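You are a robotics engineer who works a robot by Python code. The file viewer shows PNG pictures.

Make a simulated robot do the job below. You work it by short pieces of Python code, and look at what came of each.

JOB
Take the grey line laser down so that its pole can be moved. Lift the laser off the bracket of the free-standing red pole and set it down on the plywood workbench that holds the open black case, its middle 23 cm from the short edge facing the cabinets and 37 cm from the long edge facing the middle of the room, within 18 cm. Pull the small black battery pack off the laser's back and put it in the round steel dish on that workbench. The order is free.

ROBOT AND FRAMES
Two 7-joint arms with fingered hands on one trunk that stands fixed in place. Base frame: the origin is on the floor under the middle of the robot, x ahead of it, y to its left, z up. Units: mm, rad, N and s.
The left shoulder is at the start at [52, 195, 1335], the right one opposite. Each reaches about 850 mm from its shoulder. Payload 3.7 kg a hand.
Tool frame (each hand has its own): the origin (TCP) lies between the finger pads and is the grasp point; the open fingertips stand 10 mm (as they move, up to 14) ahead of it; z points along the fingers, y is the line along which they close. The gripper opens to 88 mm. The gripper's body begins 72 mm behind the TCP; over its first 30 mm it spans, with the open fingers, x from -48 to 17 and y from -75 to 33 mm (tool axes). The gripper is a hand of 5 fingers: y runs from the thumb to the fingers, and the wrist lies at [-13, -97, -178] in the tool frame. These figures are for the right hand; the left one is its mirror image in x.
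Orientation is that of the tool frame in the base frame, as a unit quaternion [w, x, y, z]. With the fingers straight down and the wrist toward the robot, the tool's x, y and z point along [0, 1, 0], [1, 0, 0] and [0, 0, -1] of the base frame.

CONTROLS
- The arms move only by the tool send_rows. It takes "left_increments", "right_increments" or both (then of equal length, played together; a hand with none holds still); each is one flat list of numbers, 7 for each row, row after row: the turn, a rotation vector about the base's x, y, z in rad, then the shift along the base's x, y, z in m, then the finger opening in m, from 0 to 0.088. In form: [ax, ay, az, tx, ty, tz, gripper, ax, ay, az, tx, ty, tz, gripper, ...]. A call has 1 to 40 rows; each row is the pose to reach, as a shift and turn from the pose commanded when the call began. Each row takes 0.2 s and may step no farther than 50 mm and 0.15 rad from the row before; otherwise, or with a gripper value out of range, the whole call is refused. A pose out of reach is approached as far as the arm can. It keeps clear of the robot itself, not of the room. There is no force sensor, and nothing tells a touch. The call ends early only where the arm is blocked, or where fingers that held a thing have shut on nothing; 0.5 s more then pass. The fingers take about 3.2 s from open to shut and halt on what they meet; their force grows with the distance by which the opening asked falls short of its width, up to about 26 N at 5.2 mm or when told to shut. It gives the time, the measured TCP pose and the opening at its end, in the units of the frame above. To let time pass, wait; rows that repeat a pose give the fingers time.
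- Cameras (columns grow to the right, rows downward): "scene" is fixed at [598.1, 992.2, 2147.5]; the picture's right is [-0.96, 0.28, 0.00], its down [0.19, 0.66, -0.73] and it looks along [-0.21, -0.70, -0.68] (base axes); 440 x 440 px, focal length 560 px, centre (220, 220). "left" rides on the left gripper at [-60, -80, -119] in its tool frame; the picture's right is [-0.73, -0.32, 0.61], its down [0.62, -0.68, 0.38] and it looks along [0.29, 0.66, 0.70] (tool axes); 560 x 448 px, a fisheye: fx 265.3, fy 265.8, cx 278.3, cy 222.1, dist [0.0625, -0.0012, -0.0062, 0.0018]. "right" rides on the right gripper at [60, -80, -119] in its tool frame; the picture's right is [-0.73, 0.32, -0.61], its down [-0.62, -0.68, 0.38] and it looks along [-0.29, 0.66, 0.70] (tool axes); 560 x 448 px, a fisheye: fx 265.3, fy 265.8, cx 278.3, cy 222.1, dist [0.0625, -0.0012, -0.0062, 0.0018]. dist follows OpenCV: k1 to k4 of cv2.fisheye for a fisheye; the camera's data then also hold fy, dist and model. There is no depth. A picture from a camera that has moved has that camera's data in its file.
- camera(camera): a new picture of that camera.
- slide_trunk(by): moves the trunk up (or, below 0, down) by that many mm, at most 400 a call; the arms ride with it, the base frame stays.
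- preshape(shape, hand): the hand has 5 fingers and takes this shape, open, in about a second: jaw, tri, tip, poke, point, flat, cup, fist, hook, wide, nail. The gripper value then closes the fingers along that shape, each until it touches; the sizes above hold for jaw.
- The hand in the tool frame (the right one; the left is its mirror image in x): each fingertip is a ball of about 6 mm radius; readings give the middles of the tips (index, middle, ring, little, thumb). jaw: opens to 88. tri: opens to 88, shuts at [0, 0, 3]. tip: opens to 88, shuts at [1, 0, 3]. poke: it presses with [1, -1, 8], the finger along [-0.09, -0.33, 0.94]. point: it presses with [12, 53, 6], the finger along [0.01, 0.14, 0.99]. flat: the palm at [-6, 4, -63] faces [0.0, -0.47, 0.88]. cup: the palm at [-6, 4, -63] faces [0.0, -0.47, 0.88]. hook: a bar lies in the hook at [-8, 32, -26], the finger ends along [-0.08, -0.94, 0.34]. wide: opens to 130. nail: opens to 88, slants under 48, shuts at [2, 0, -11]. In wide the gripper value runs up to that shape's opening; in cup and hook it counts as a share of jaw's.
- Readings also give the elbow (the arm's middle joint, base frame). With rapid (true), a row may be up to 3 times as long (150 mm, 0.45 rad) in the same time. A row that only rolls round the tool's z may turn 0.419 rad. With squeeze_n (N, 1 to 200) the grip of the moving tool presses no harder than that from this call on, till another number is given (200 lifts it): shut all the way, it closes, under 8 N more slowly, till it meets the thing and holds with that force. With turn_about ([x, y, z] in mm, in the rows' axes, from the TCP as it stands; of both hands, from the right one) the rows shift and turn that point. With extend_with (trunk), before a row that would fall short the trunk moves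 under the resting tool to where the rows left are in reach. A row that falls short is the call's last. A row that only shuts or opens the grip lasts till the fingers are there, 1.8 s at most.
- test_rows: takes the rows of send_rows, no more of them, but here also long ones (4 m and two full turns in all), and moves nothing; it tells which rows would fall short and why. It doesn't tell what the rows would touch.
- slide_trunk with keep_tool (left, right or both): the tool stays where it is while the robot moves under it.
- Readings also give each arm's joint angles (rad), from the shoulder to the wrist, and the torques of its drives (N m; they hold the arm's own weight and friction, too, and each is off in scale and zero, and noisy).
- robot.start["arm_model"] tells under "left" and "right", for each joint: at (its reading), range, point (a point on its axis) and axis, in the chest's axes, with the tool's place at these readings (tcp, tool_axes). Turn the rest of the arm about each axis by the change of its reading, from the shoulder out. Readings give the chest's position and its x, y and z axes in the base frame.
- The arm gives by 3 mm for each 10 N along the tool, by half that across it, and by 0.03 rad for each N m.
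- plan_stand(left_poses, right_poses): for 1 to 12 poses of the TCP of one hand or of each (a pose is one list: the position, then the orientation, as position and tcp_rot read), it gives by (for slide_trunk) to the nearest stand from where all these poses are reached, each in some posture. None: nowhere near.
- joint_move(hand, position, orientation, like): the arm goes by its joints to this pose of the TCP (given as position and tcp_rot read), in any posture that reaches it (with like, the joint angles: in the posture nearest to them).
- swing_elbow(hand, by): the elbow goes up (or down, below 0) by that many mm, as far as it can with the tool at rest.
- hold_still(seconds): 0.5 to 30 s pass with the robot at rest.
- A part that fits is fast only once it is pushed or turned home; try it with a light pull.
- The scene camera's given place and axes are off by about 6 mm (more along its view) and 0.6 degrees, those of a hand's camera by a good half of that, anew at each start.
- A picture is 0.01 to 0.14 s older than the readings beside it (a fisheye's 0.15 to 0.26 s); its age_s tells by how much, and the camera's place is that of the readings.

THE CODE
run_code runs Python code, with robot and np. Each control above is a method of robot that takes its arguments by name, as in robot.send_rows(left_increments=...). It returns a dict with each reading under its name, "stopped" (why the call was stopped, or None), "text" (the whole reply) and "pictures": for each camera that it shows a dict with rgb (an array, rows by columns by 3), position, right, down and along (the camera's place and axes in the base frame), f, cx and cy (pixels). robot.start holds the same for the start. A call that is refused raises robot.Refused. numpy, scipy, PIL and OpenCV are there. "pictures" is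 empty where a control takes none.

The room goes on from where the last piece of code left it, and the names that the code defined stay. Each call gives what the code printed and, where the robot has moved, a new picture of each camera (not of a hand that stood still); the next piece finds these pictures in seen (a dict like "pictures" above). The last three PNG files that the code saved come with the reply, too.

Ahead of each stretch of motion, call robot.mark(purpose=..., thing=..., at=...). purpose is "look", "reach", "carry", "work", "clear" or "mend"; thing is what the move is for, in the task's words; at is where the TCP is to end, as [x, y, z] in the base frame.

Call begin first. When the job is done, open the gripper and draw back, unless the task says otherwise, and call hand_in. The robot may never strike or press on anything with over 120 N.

Request:
begin()

```text
The code runs in /workdir/runs/start0.
time_s: 0.0
left_position: [288.7, 319.7, 1725.3]
left_tcp_rot: [0.001, 0.707, 0.707, 0.0]
left_gripper_width: 87.7
left_shape: jaw
left_fingertips: [[-5.1, 49.0, 1.8], [9.2, 50.0, 2.6], [22.9, 49.8, 0.1], [35.8, 48.2, -15.8], [-0.1, -50.1, 0.7]]
left_joint angles: [0.047, 2.56, 0.873, 0.908, 2.224, -1.988, 0.183]
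left_joint torques: [2.85, 7.86, 2.8, -1.54, -0.02, 0.52, 0.1]
left_elbow: [59.4, 356.9, 1628.1]
right_position: [640.0, -194.5, 1335.3]
right_tcp_rot: [0.0, 0.707, 0.707, 0.001]
right_gripper_width: 87.5
right_shape: jaw
right_fingertips: [[5.2, 49.2, 2.2], [-9.0, 49.9, 2.4], [-23.1, 49.5, -0.2], [-36.2, 47.8, -17.0], [0.1, -50.2, 1.2]]
right_joint angles: [1.857, 0.703, -1.454, 1.428, -1.831, 1.41, -2.412]
right_joint torques: [17.34, -0.78, 8.27, -1.26, -0.33, -0.38, -0.18]
right_elbow: [315.9, -386.3, 1413.0]
trunk travel left (down, up): [-350.0, 65.0]
chest position: [31.6, -1.1, 1335.0]
chest axes: [[1.0, 0.0, -0.0077], [0.0, 1.0, 0.0], [0.0077, 0.0, 1.0]]
at 0 s; pictures: scene, right, left
```

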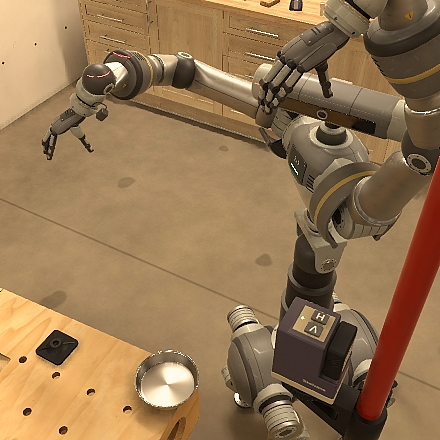

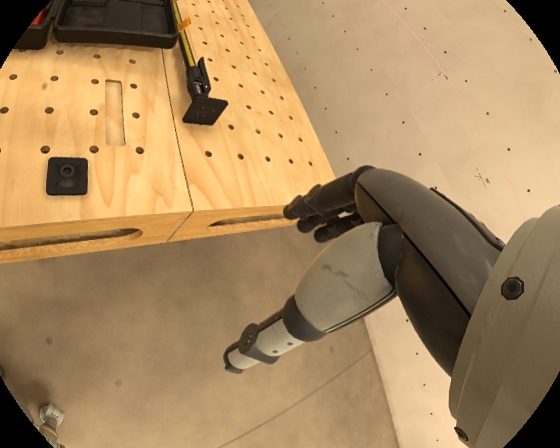

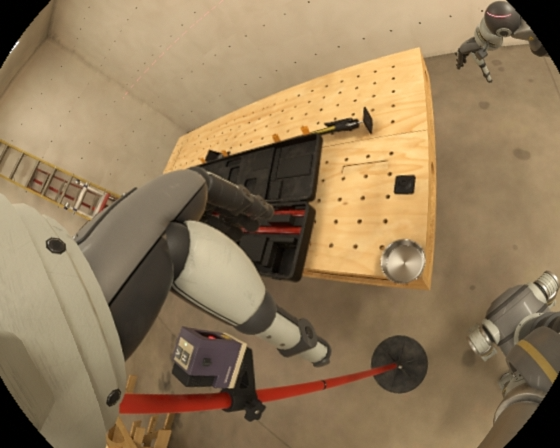

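```python
import cv2, json
from PIL import Image
S=robot.start
print(S.keys())
for k,p in S['pictures'].items():
    print(k,{a:b for a,b in p.items() if a!='rgb'})
    im=Image.fromarray(p['rgb']); im.resize((im.width*3,im.height*3),Image.LANCZOS).save(k+'0.png')
print(S['arm_model'])
```

```text
dict_keys(['stopped', 'text', 'time_s', 'left_position', 'left_tcp_rot', 'left_gripper_width', 'left_shape', 'left_fingertips', 'left_joint angles', 'left_joint torques', 'left_elbow', 'right_position', 'right_tcp_rot', 'right_gripper_width', 'right_shape', 'right_fingertips', 'right_joint angles', 'right_joint torques', 'right_elbow', 'trunk travel left (down, up)', 'chest position', 'chest axes', 'pictures', 'arm_model'])
scene {'position': array([ 598.1,  992.2, 2147.5]), 'right': array([-0.9595,  0.2818,  0.    ]), 'down': array([ 0.1924,  0.6551, -0.7306]), 'along': array([-0.2059, -0.701 , -0.6828]), 'f': 559.7, 'cx': 220.0, 'cy': 220.0, 'age_s': 0.027}
right {'position': array([ 562. , -133.5, 1455.2]), 'right': array([ 0.3232, -0.7262,  0.6067]), 'down': array([-0.6805, -0.6239, -0.3844]), 'along': array([ 0.6577, -0.2886, -0.6958]), 'f': 265.3, 'cx': 278.3, 'cy': 222.1, 'fy': 265.8, 'dist': array([ 0.0625, -0.0012, -0.0062,  0.0018]), 'model': 'fisheye', 'age_s': 0.229}
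left {'position': array([ 210.2,  258.9, 1844.8]), 'right': array([-0.3237, -0.7271, -0.6055]), 'down': array([-0.6811,  0.6232, -0.3841]), 'along': array([ 0.6566,  0.2881, -0.697 ]), 'f': 265.3, 'cx': 278.3, 'cy': 222.1, 'fy': 265.8, 'dist': array([ 0.0625, -0.0012, -0.0062,  0.0018]), 'model': 'fisheye', 'age_s': 0.204}
{'left': {'at': [0.04695, 2.56005, 0.87197, 0.9074, 2.22303, -1.98863, 0.18378], 'range': [[-1.15192, 2.96706], [-0.40143, 2.56563], [-2.56563, 2.56563], [0.03491, 2.51327], [-2.86234, 2.86234], [-2.00713, 2.00713], [-3.00197, 3.00197]], 'point': [[20.0, 125.0, 0.0], [20.0, 195.0, 0.0], [16.1, 249.8, 83.3], [25.6, 358.6, 291.3], [59.0, 367.2, 388.1], [156.5, 332.5, 569.6], [189.9, 332.5, 525.9]], 'axis': [[0.0, -1.0, 0.0], [0.9989, 0.0, 0.047], [0.0393, -0.5494, -0.8347], [0.7814, 0.5376, -0.317], [-0.4665, 0.1657, -0.8689], [-0.1448, -0.9834, -0.1098], [-0.6082, 0.001, 0.7938]], 'slides': [False, False, False, False, False, False, False], 'tcp': [254.8, 319.7, 392.6], 'tool_axes': [[-0.0003, 1.0, -0.0015], [1.0, 0.0003, 0.008], [0.008, -0.0014, -1.0]]}, 'right': {'at': [1.85651, 0.7025, -1.45421, 1.42733, -1.83068, 1.4104, -2.41205], 'range': [[-1.15192, 2.96706], [-0.40143, 2.56563], [-2.56563, 2.56563], [0.03491, 2.51327], [-2.86234, 2.86234], [-2.00713, 2.00713], [-3.00197, 3.00197]], 'point': [[20.0, -125.0, 0.0], [20.0, -195.0, 0.0], [93.1, -259.5, 21.5], [281.2, -387.3, 80.4], [367.4, -345.1, 117.0], [509.8, -207.6, 183.9], [543.2, -207.6, 140.2]], 'axis': [[0.0, -1.0, 0.0], [0.2819, 0.0, -0.9595], [0.7323, -0.6461, 0.2151], [-0.3521, -0.0888, 0.9317], [0.6816, 0.6578, 0.3203], [-0.5293, 0.7456, -0.4048], [0.6075, 0.0001, -0.7943]], 'slides': [False, False, False, False, False, False, False], 'tcp': [608.0, -195.0, 6.8], 'tool_axes': [[0.0001, 1.0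, 0.0002], [1.0, -0.0001, 0.0072], [0.0072, 0.0002, -1.0]]}}
at 0 s; pictures: scene0.png, right0.png, left0.png
```

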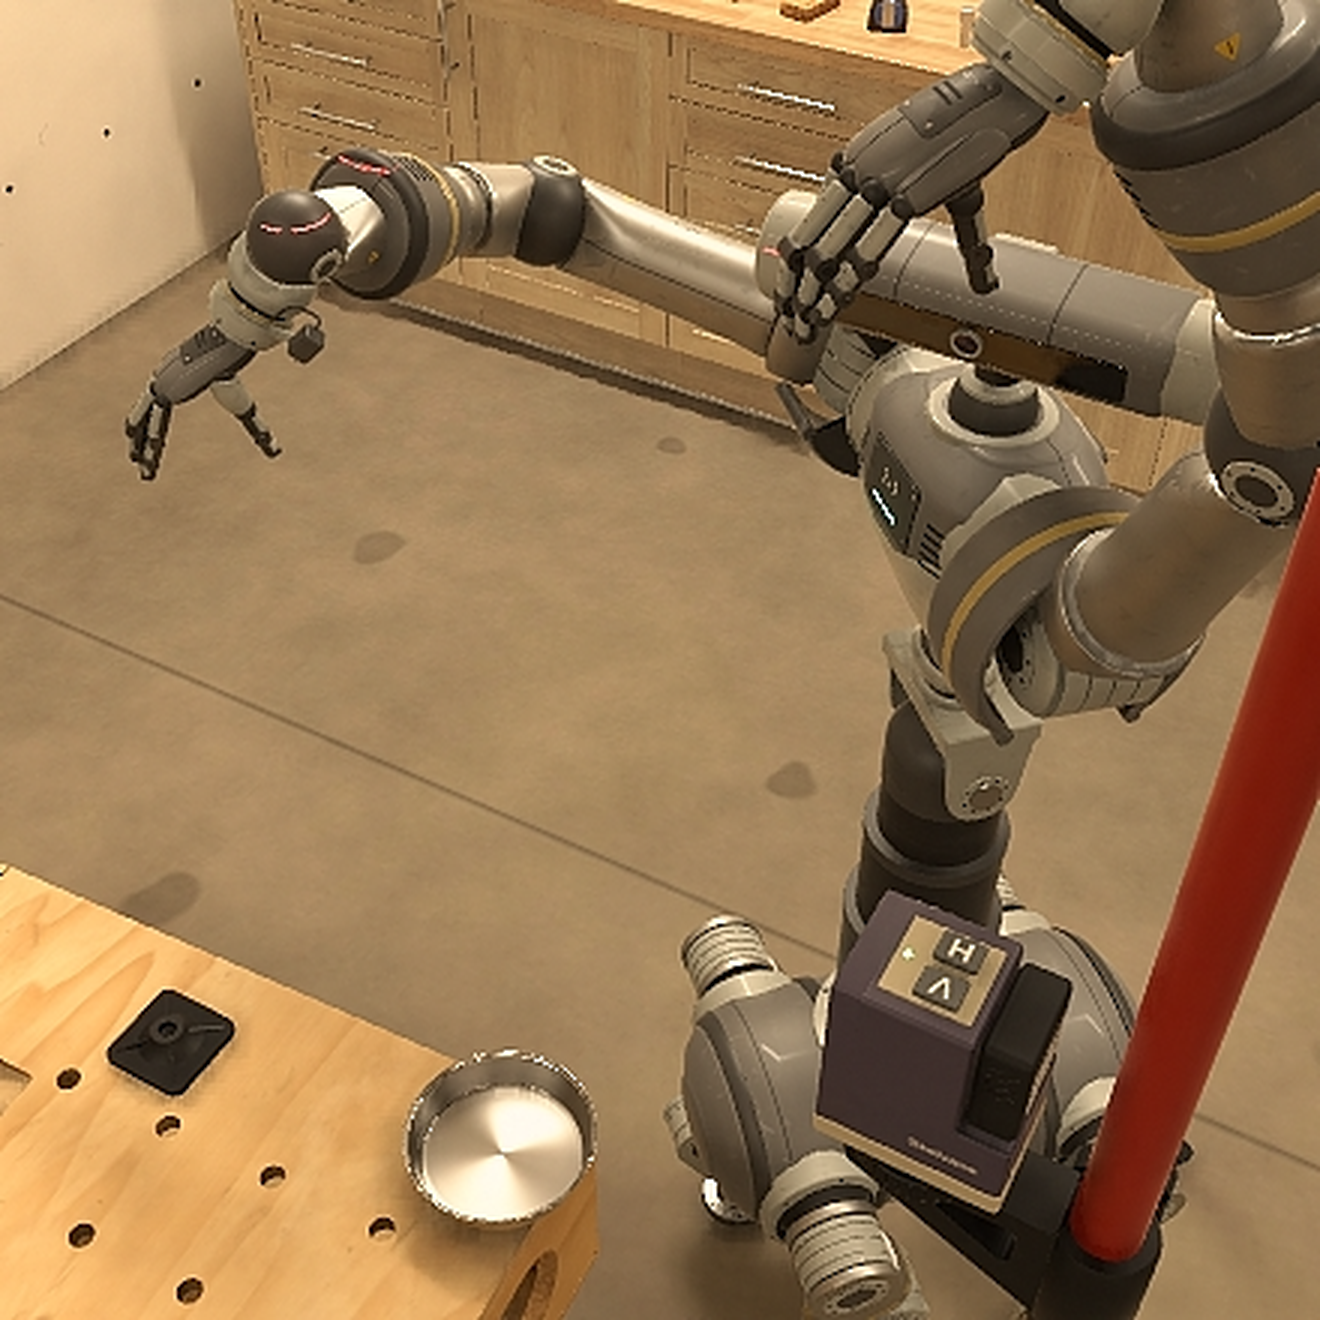

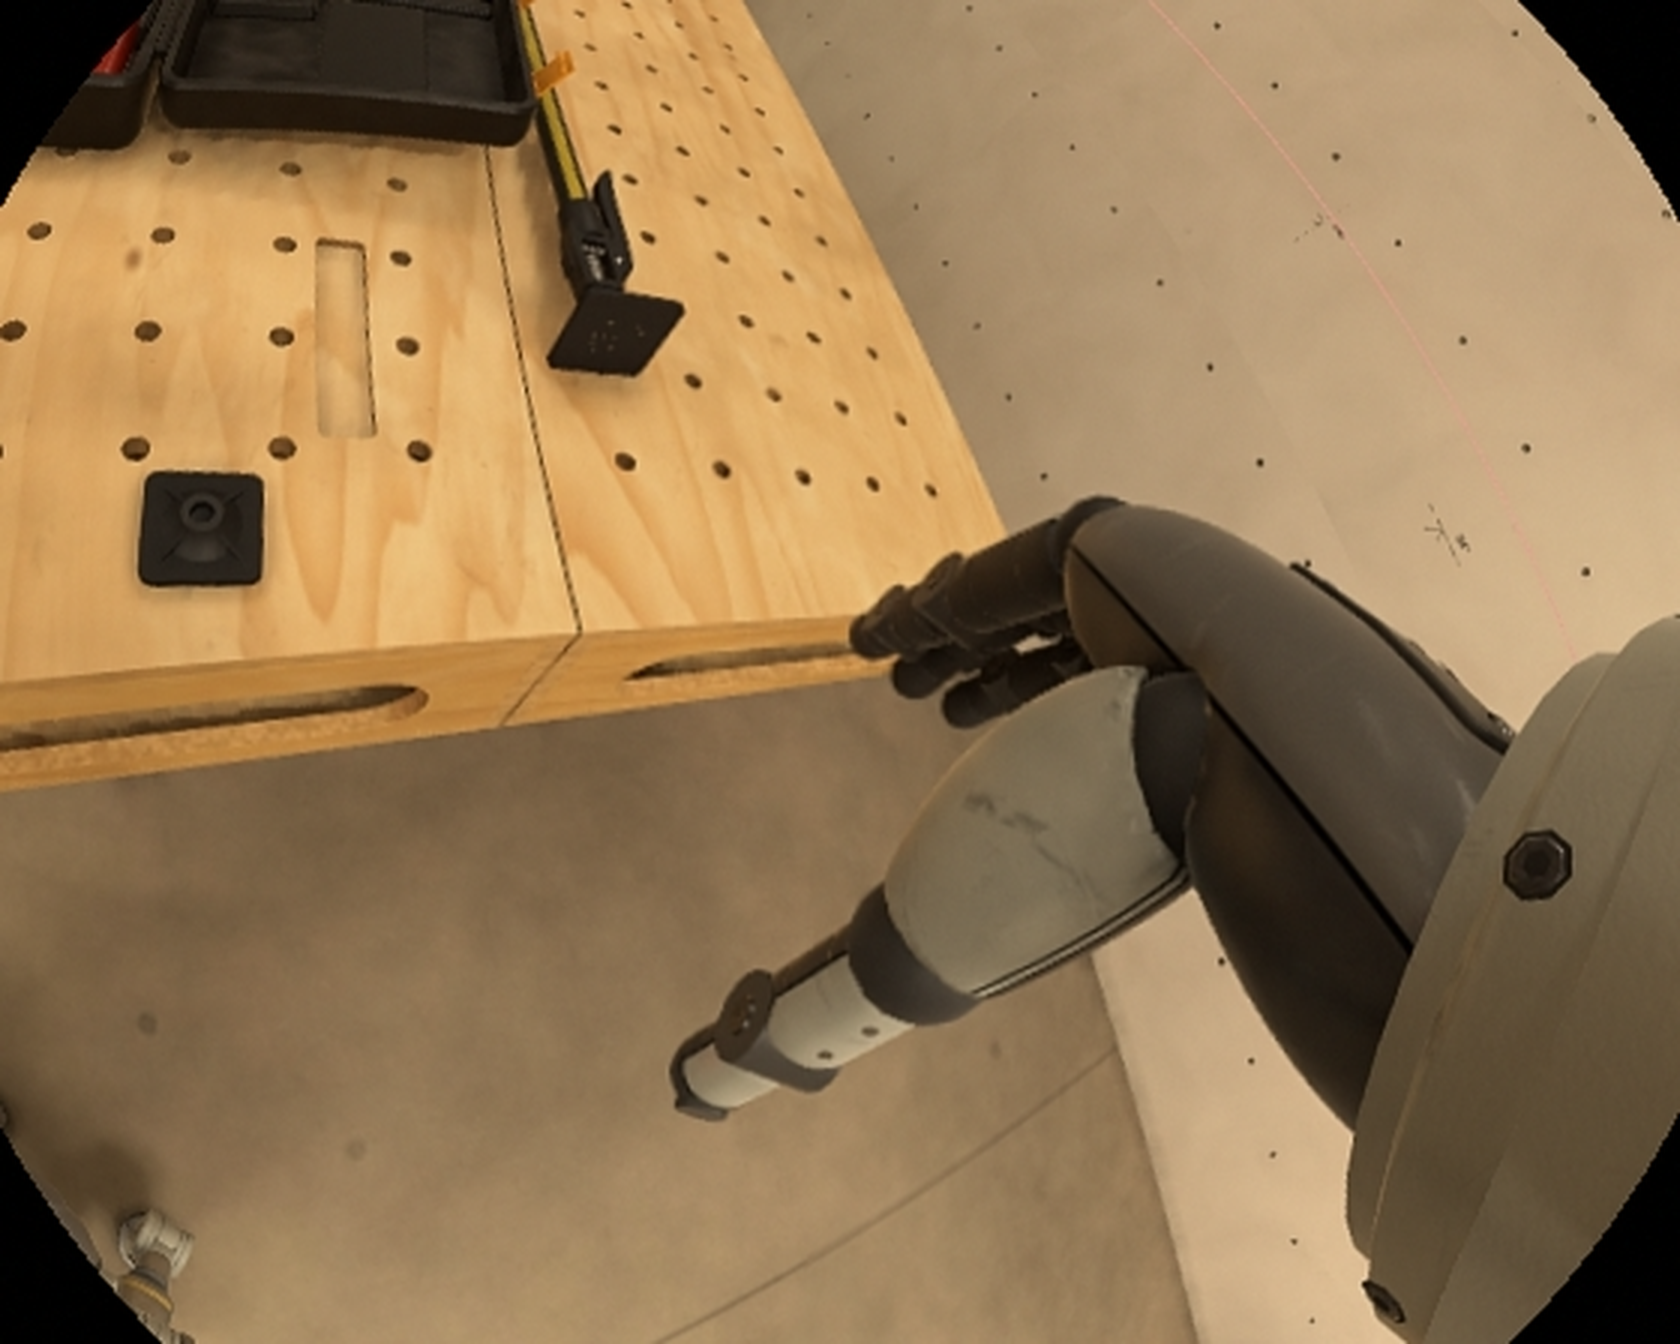

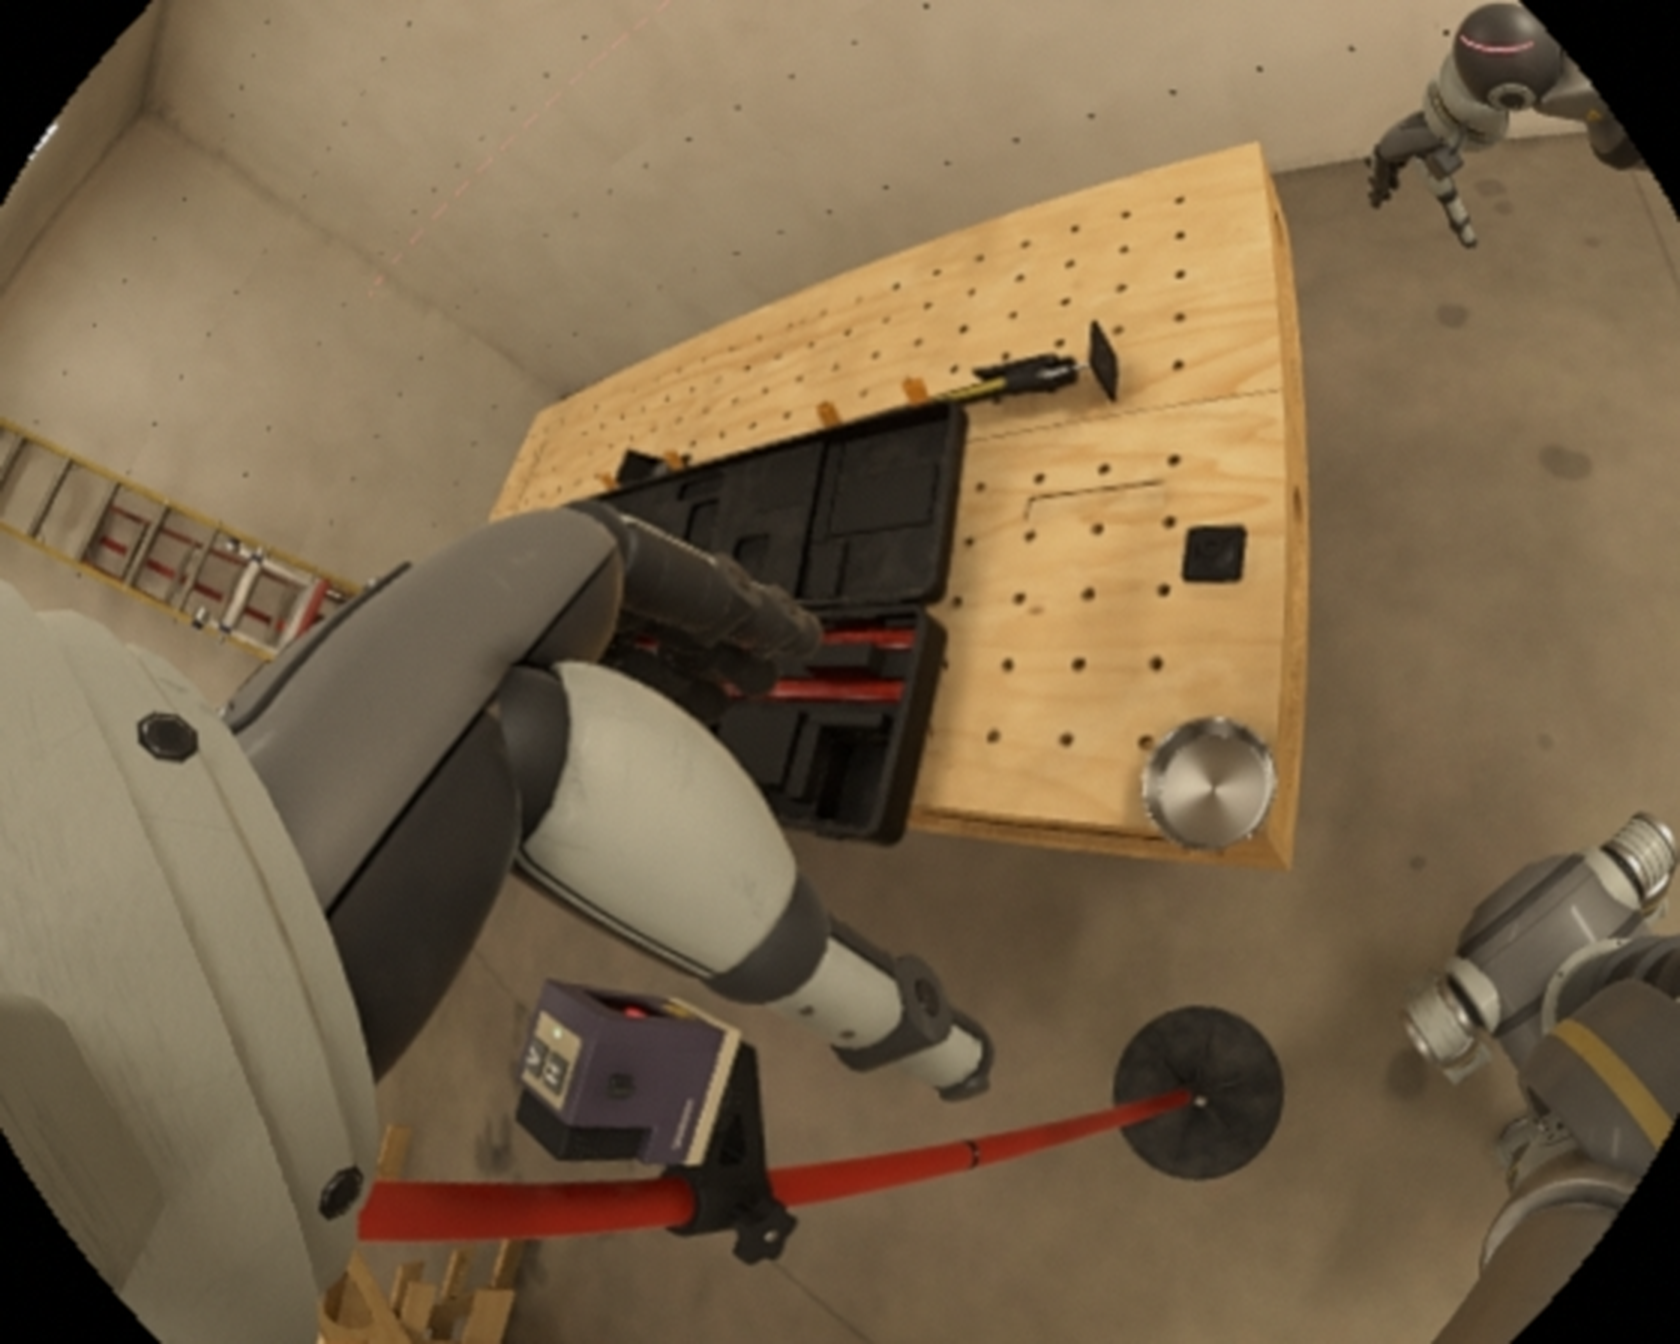

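```python
from scipy.spatial.transform import Rotation as Rot, Slerp
from PIL import ImageDraw
def camR(p): 
    M=np.array([p['right'],p['down'],p['along']],float).T
    u,s,vt=np.linalg.svd(M); return u@vt
def ray(p,u,v):
    if p.get('model')=='fisheye':
        x=(u-p['cx'])/p['f']; y=(v-p['cy'])/p['fy']; rd=np.hypot(x,y); k=p['dist']; th=rd
        for _ in range(30):
            f=th*(1+k[0]*th**2+k[1]*th**4+k[2]*th**6+k[3]*th**8)-rd
            df=1+3*k[0]*th**2+5*k[1]*th**4+7*k[2]*th**6+9*k[3]*th**8
            th-=f/df
        d=np.array([np.sin(th)*x/max(rd,1e-9),np.sin(th)*y/max(rd,1e-9),np.cos(th)])
    else:
        d=np.array([(u-p['cx'])/p['f'],(v-p['cy'])/p['f'],1.]); d/=np.linalg.norm(d)
    return np.array(p['position'],float),camR(p)@d
def proj(p,X):
    X=np.atleast_2d(np.array(X,float)); d=(X-p['position'])@camR(p)
    if p.get('model')=='fisheye':
        r=np.hypot(d[:,0],d[:,1]); th=np.arctan2(r,d[:,2]); k=p['dist']
        rd=th*(1+k[0]*th**2+k[1]*th**4+k[2]*th**6+k[3]*th**8)
        return np.c_[p['cx']+p['f']*rd*d[:,0]/r,p['cy']+p['fy']*rd*d[:,1]/r]
    return np.c_[p['cx']+p['f']*d[:,0]/d[:,2],p['cy']+p['f']*d[:,1]/d[:,2]]
def tri(*obs):
    A=np.zeros((3,3));b=np.zeros(3);rs=[ray(*o) for o in obs]
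    for o,d in rs:
        M=np.eye(3)-np.outer(d,d);A+=M;b+=M@o
    X=np.linalg.solve(A,b)
    return X.round(1),[round(float(np.linalg.norm(np.cross(X-o,d))),1) for o,d in rs]
def onz(p,u,v,z):
    o,d=ray(p,u,v); return (o+d*(z-o[2])/d[2]).round(1)
def crop(p,box,name,s=8,pts=None,lines=None,gamma=1.0,grid=10):
    x0,y0,x1,y1=box
    a=p['rgb']
    if gamma!=1: a=(255*(a/255.)**gamma).astype(np.uint8)
    im=Image.fromarray(a).crop(box).resize(((x1-x0)*s,(y1-y0)*s),Image.BICUBIC)
    d=ImageDraw.Draw(im)
    T=lambda u,v:((u-x0+.5)*s,(v-y0+.5)*s)
    for x in range((x0//grid+1)*grid,x1,grid):
        d.line([T(x,y0-.5),T(x,y0+.7)],fill='cyan'); d.text((T(x,0)[0]+2,8),str(x),fill='cyan')
        for y in range((y0//grid+1)*grid,y1,grid):
            q=T(x,y); d.ellipse([q[0]-1,q[1]-1,q[0]+1,q[1]+1],fill='cyan')
    for y in range((y0//grid+1)*grid,y1,grid):
        d.line([T(x0-.5,y),T(x0+.7,y)],fill='cyan'); d.text((8,T(0,y)[1]+2),str(y),fill='cyan')
    if pts is not None:
        for u,v in proj(p,pts):
            q=T(u,v); d.ellipse([q[0]-3,q[1]-3,q[0]+3,q[1]+3],outline='lime')
    if lines is not None:
        for a,b in lines:
            P=proj(p,np.linspace(a,b,12)); d.line([T(*q) for q in P],fill='lime')
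    im.save(name)
P0=S['pictures']
crop(P0['scene'],(260,285,400,440),'a.png',8,gamma=.65)
crop(P0['left'],(160,310,280,430),'b.png',10,gamma=.65)
```

```text
at 0 s; pictures: a.png, b.png
```

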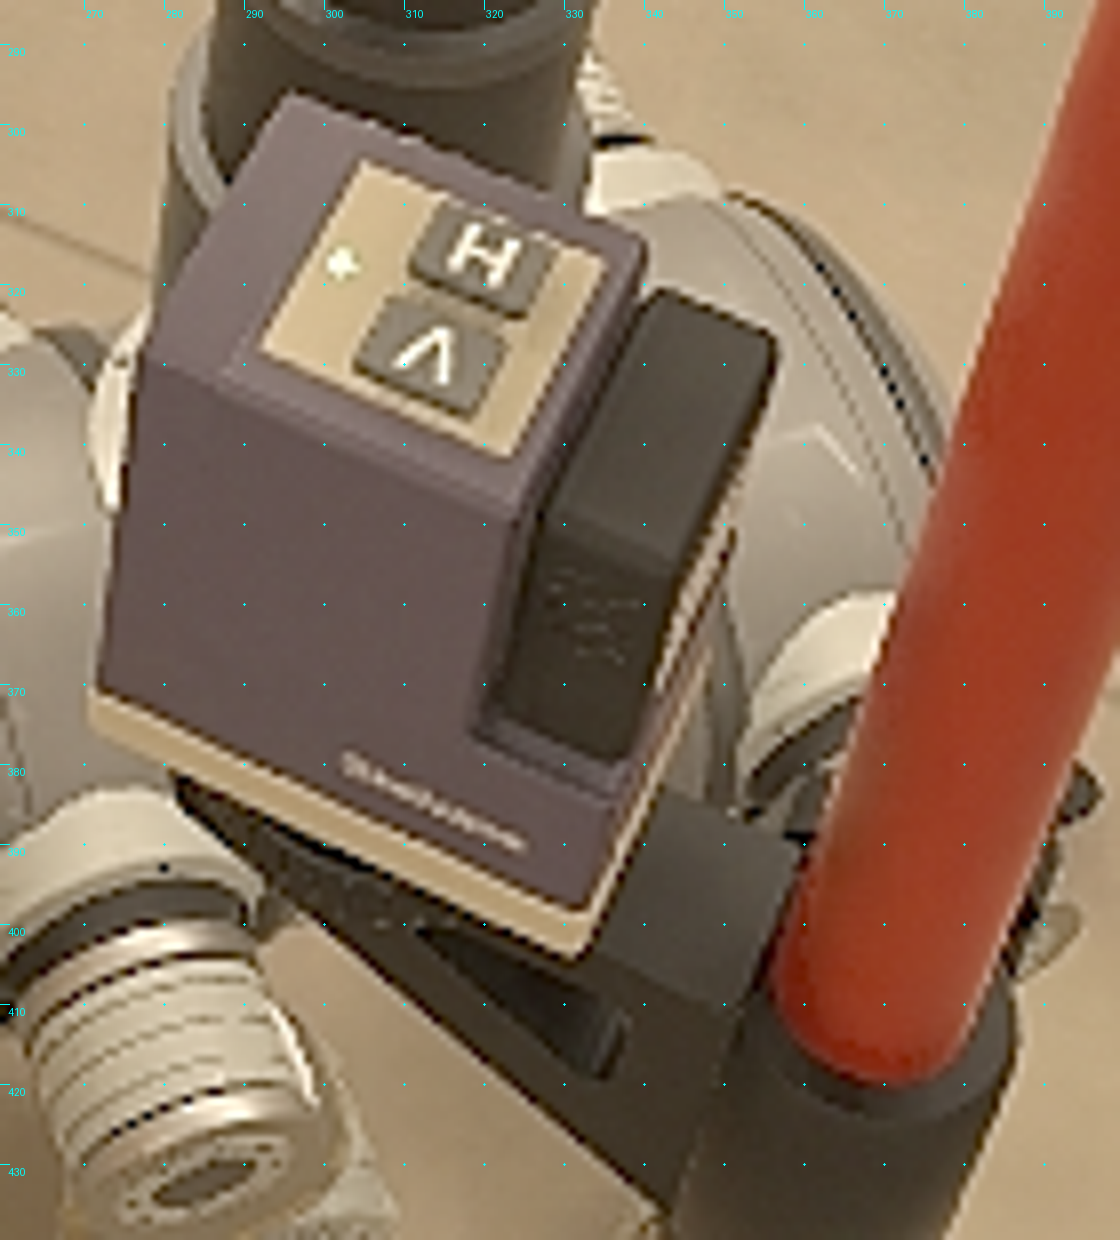

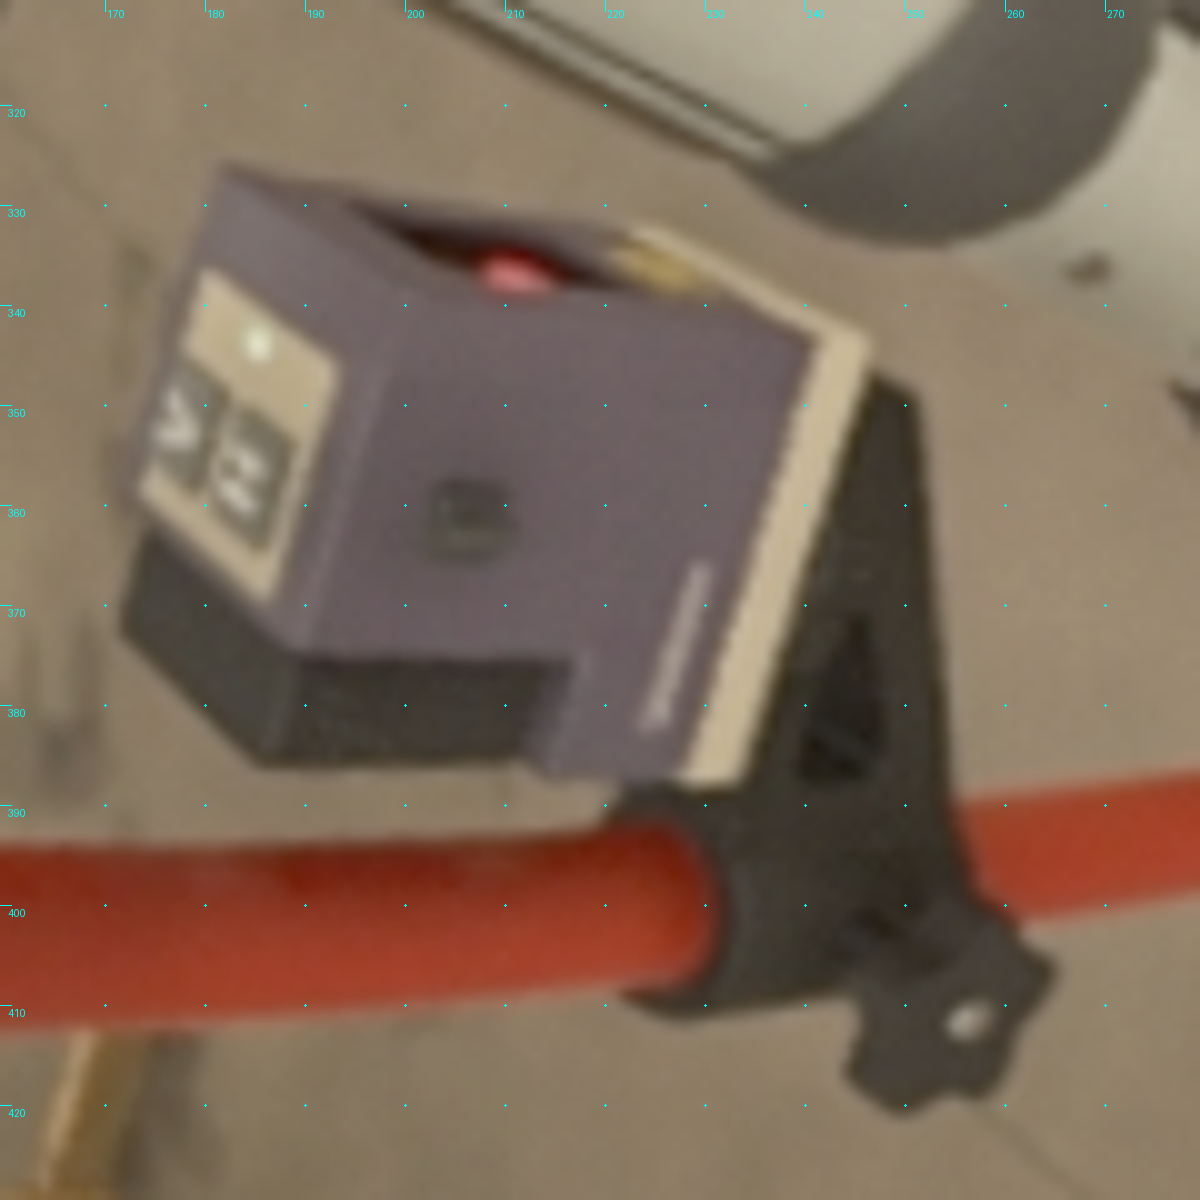

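```python
sc,L0,R0=P0['scene'],P0['left'],P0['right']
for n,a,b in [('led',(302.2,317.3),(185.3,343.8)),('fH',(305,304.3),(193.5,346.3)),('fV',(292,328),(180,336.3)),('bV',(323,341.7),(173.2,358.7)),('bH',(335.3,317.3),(186,370)),('H',(320,316.3),(183.7,357.5)),('V',(313,328.7),(177.3,352))]:
    print(n,tri((sc,*a),(L0,*b)))
crop(sc,(0,280,210,440),'a.png',6)
crop(L0,(290,130,450,300),'b.png',7)
crop(R0,(0,30,220,270),'c.png',5)
```

```text
led (array([ 382.2,  611.1, 1583.6]), [2.6, 2.6])
fH (array([ 370.3,  592.2, 1582.3]), [2.4, 2.4])
fV (array([ 400.6,  622.5, 1583.8]), [2.8, 2.8])
bV (array([ 371.7,  652.3, 1584. ]), [1.8, 1.8])
bH (array([ 341.5,  622.6, 1582.6]), [1.6, 1.6])
H (array([ 361. ,  618. , 1586.2]), [2.0, 2.0])
V (array([ 376.6,  633.1, 1586.6]), [1.8, 1.8])
at 0 s; pictures: a.png, b.png, c.png
```

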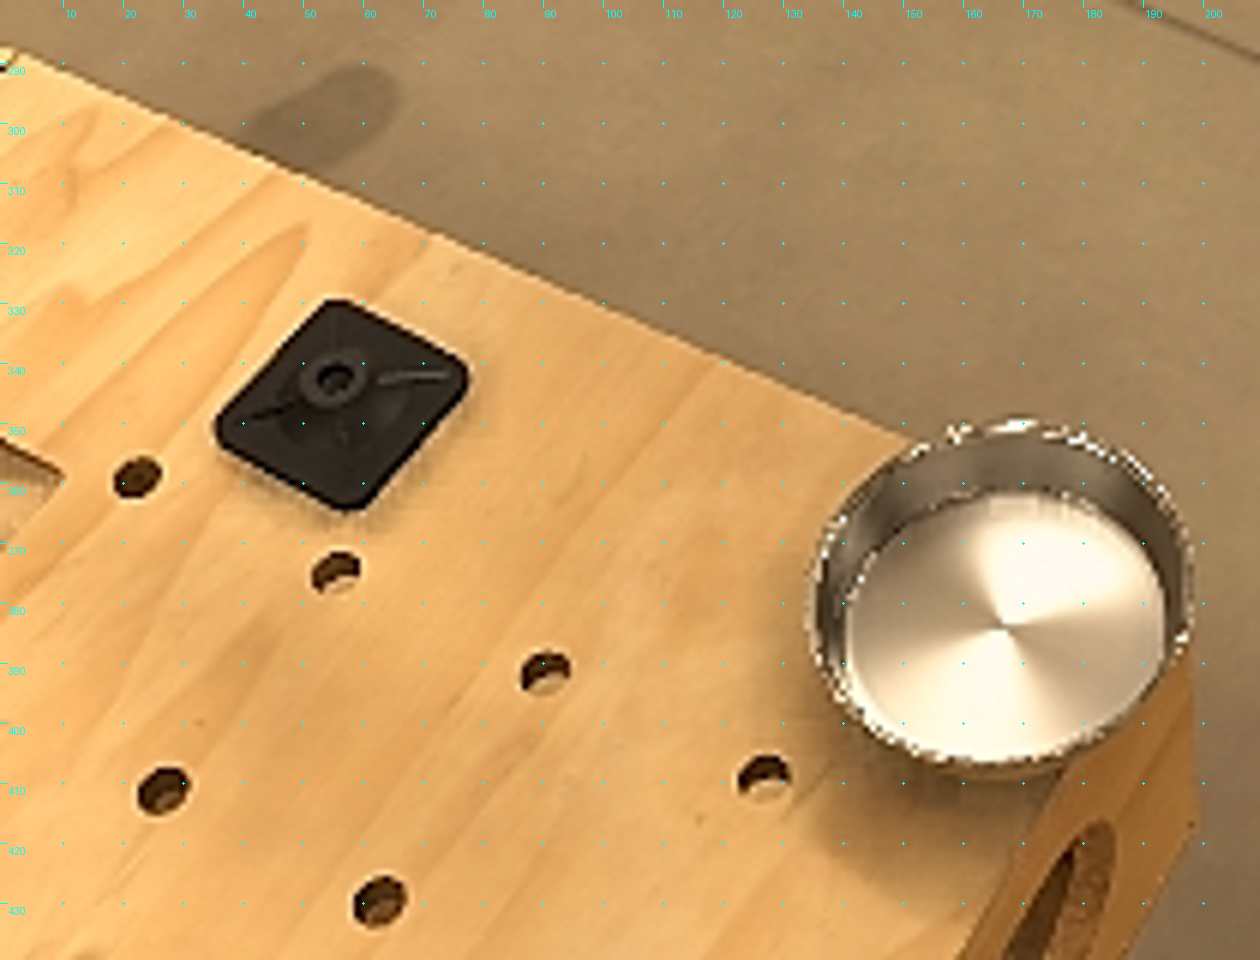

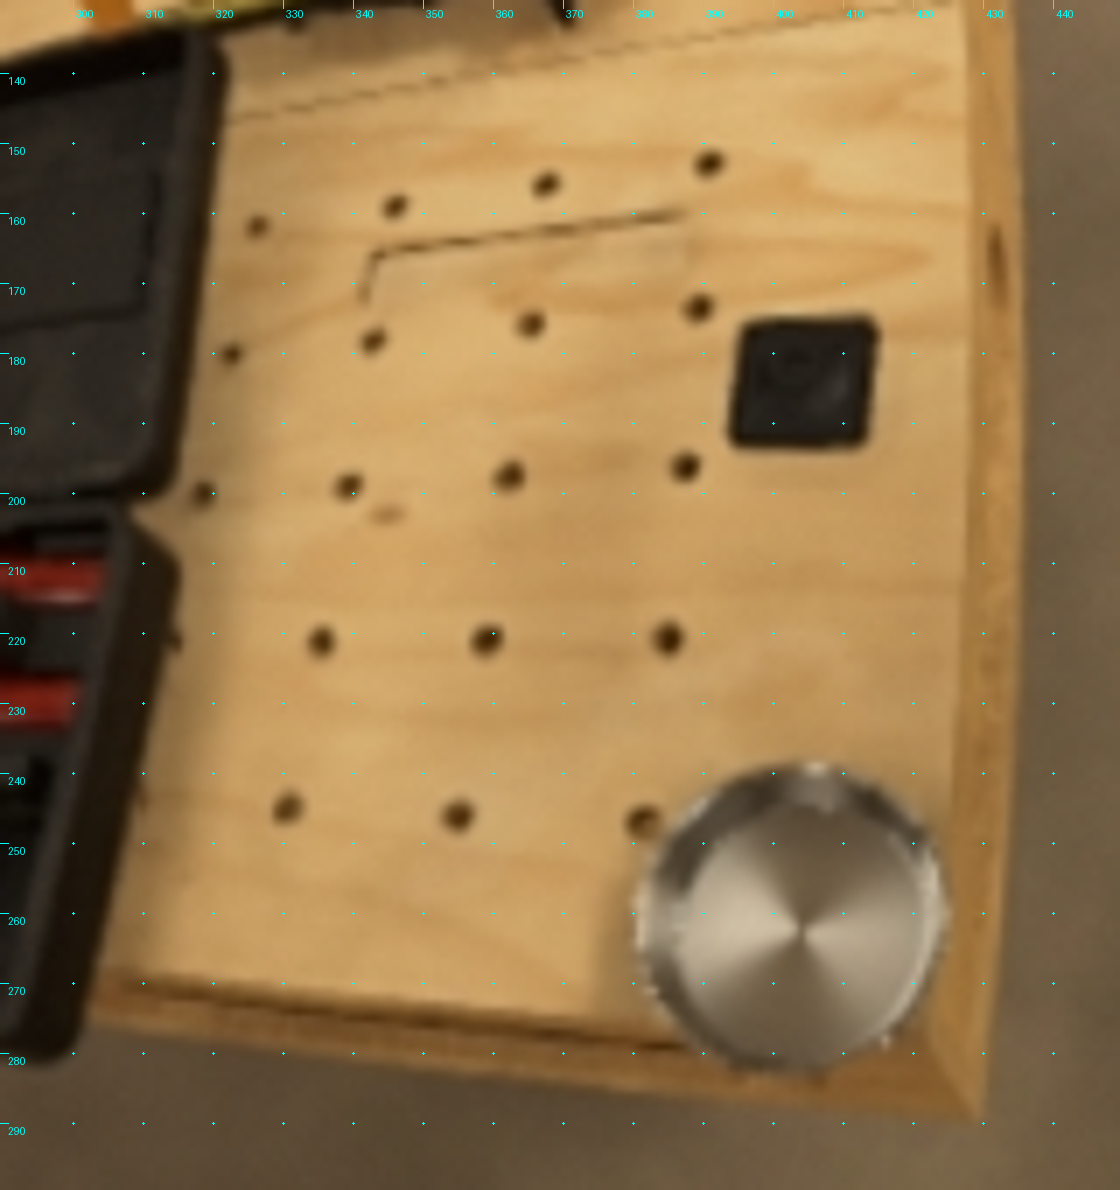

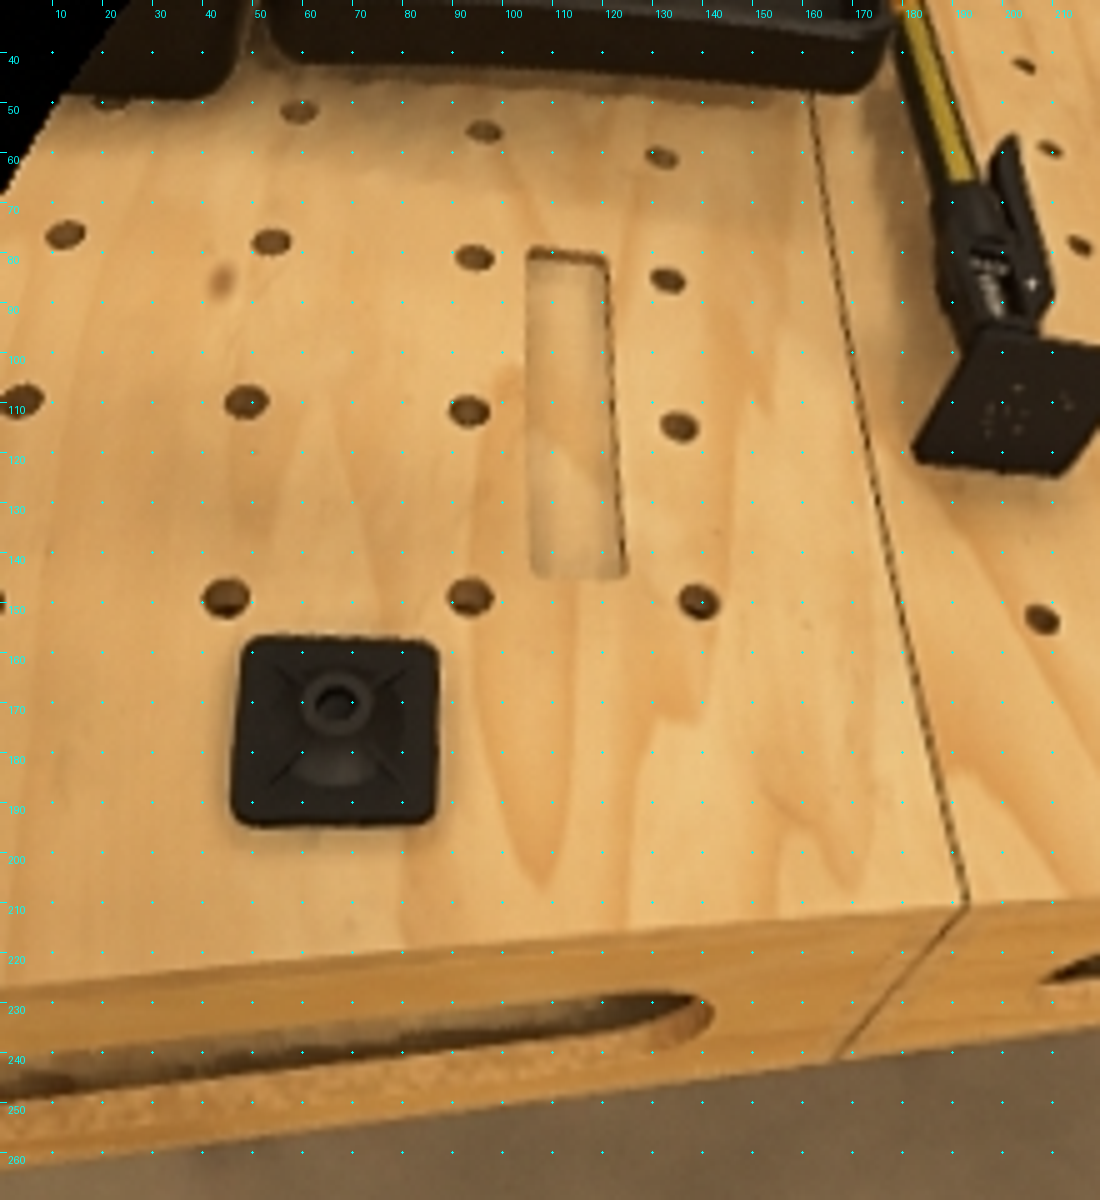

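```python
H={ # (row from long edge, col from short edge)
(3,0):dict(s=(22.5,359),l=(389.4,173.5),r=(93.6,149)),
(2,0):dict(s=(55.5,375),l=(387.4,196.2),r=(44.8,149)),
(1,0):dict(s=(90.5,391.7),l=(385,220.8)),
(0,0):dict(s=(126.8,409.2),l=(381.7,247)),
(1,1):dict(s=(62.8,429.7),l=(359.1,221),r=(3.6,109.8)),
(2,1):dict(s=(26.7,411.3),l=(362.3,197.5),r=(48.9,109.9)),
(3,1):dict(l=(365.3,175.8),r=(93.4,111.7)),
(4,1):dict(l=(367.5,155.8),r=(135.4,114.8)),
(4,0):dict(l=(390.8,152.8),r=(139.4,149.8)),
(1,2):dict(l=(335.4,221.2),r=(12.6,76.4)),
(2,2):dict(l=(339.3,199),r=(53.8,77.9)),
(3,2):dict(l=(342.8,178.2),r=(94.4,81)),
(4,2):dict(l=(346,159),r=(133,85.5)),
'dish':dict(s=(167.3,383.7),l=(404.2,262.6)),
'seam':dict(s=(2.5,287.5),l=(427,130),r=(193.3,210.7)),
}
C={'s':sc,'l':L0,'r':R0}
for k,v in H.items(): print(k,tri(*[(C[c],*uv) for c,uv in v.items()]))
```

```text
(3, 0) (array([850. , 106.8, 953.6]), [4.2, 5.0, 1.0])
(2, 0) (array([774.2, 175.6, 953.9]), [3.8, 5.2, 1.8])
(1, 0) (array([700.6, 241.5, 948.5]), [4.2, 4.2])
(0, 0) (array([625.6, 309.3, 946.7]), [4.0, 4.0])
(1, 1) (array([768.1, 321.8, 955.5]), [3.6, 5.3, 2.4])
(2, 1) (array([844.7, 253.6, 955. ]), [3.8, 5.0, 1.5])
(3, 1) (array([917.1, 182.1, 961.7]), [1.9, 1.9])
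(4, 1) (array([993.9, 115.1, 960.3]), [2.4, 2.4])
(4, 0) (array([923.5,  37.1, 960. ]), [2.1, 2.1])
(1, 2) (array([834. , 394.1, 965. ]), [1.3, 1.3])
(2, 2) (array([910.8, 327.8, 963. ]), [1.7, 1.7])
(3, 2) (array([987.4, 260.7, 961.8]), [2.0, 2.0])
(4, 2) (array([1063.7,  193.2,  960.5]), [2.1, 2.1])
dish (array([522.6, 277.6, 957.1]), [4.2, 4.2])
seam (array([ 895.3, -144.2,  952. ]), [2.5, 3.1, 1.8])
at 0 s; pictures: none, as the robot has not moved
```

```python
def Rq(q): return Rot.from_quat([q[1],q[2],q[3],q[0]]).as_matrix()
def qR(R):
    q=Rot.from_matrix(R).as_quat(); return [float(q[3]),float(q[0]),float(q[1]),float(q[2])]
def tips(r,h): return np.array(r[h+'_position'])+np.array(r[h+'_fingertips'])@Rq(r[h+'_tcp_rot']).T
allt=np.r_[tips(S,'left'),tips(S,'right')]
def montage(names,out):
    ims=[Image.open(n) for n in names]; W=sum(i.width for i in ims);Hh=max(i.height for i in ims)
    m=Image.new('RGB',(W,Hh));x=0
    for i in ims: m.paste(i,(x,0));x+=i.width
    m.save(out)
crop(sc,(35,115,105,170),'t1.jpg',10,pts=allt,gamma=.7)
crop(sc,(250,65,345,125),'t2.jpg',9,pts=allt,gamma=.7)
montage(['t1.jpg','t2.jpg'],'a.png')
crop(L0,(445,35,505,95),'t1.jpg',9,pts=allt,gamma=.7)
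crop(L0,(225,185,285,245),'t2.jpg',9,pts=allt,gamma=.6)
crop(L0,(285,320,345,380),'t3.jpg',9,pts=allt,gamma=.7)
montage(['t1.jpg','t2.jpg','t3.jpg'],'b.png')
crop(R0,(275,190,345,250),'t2.jpg',9,pts=allt,gamma=.6)
crop(R0,(210,320,280,380),'t3.jpg',9,pts=allt,gamma=.7)
montage(['t2.jpg','t3.jpg'],'c.png')
```

```text
at 0 s; pictures: a.png, b.png, c.png
```

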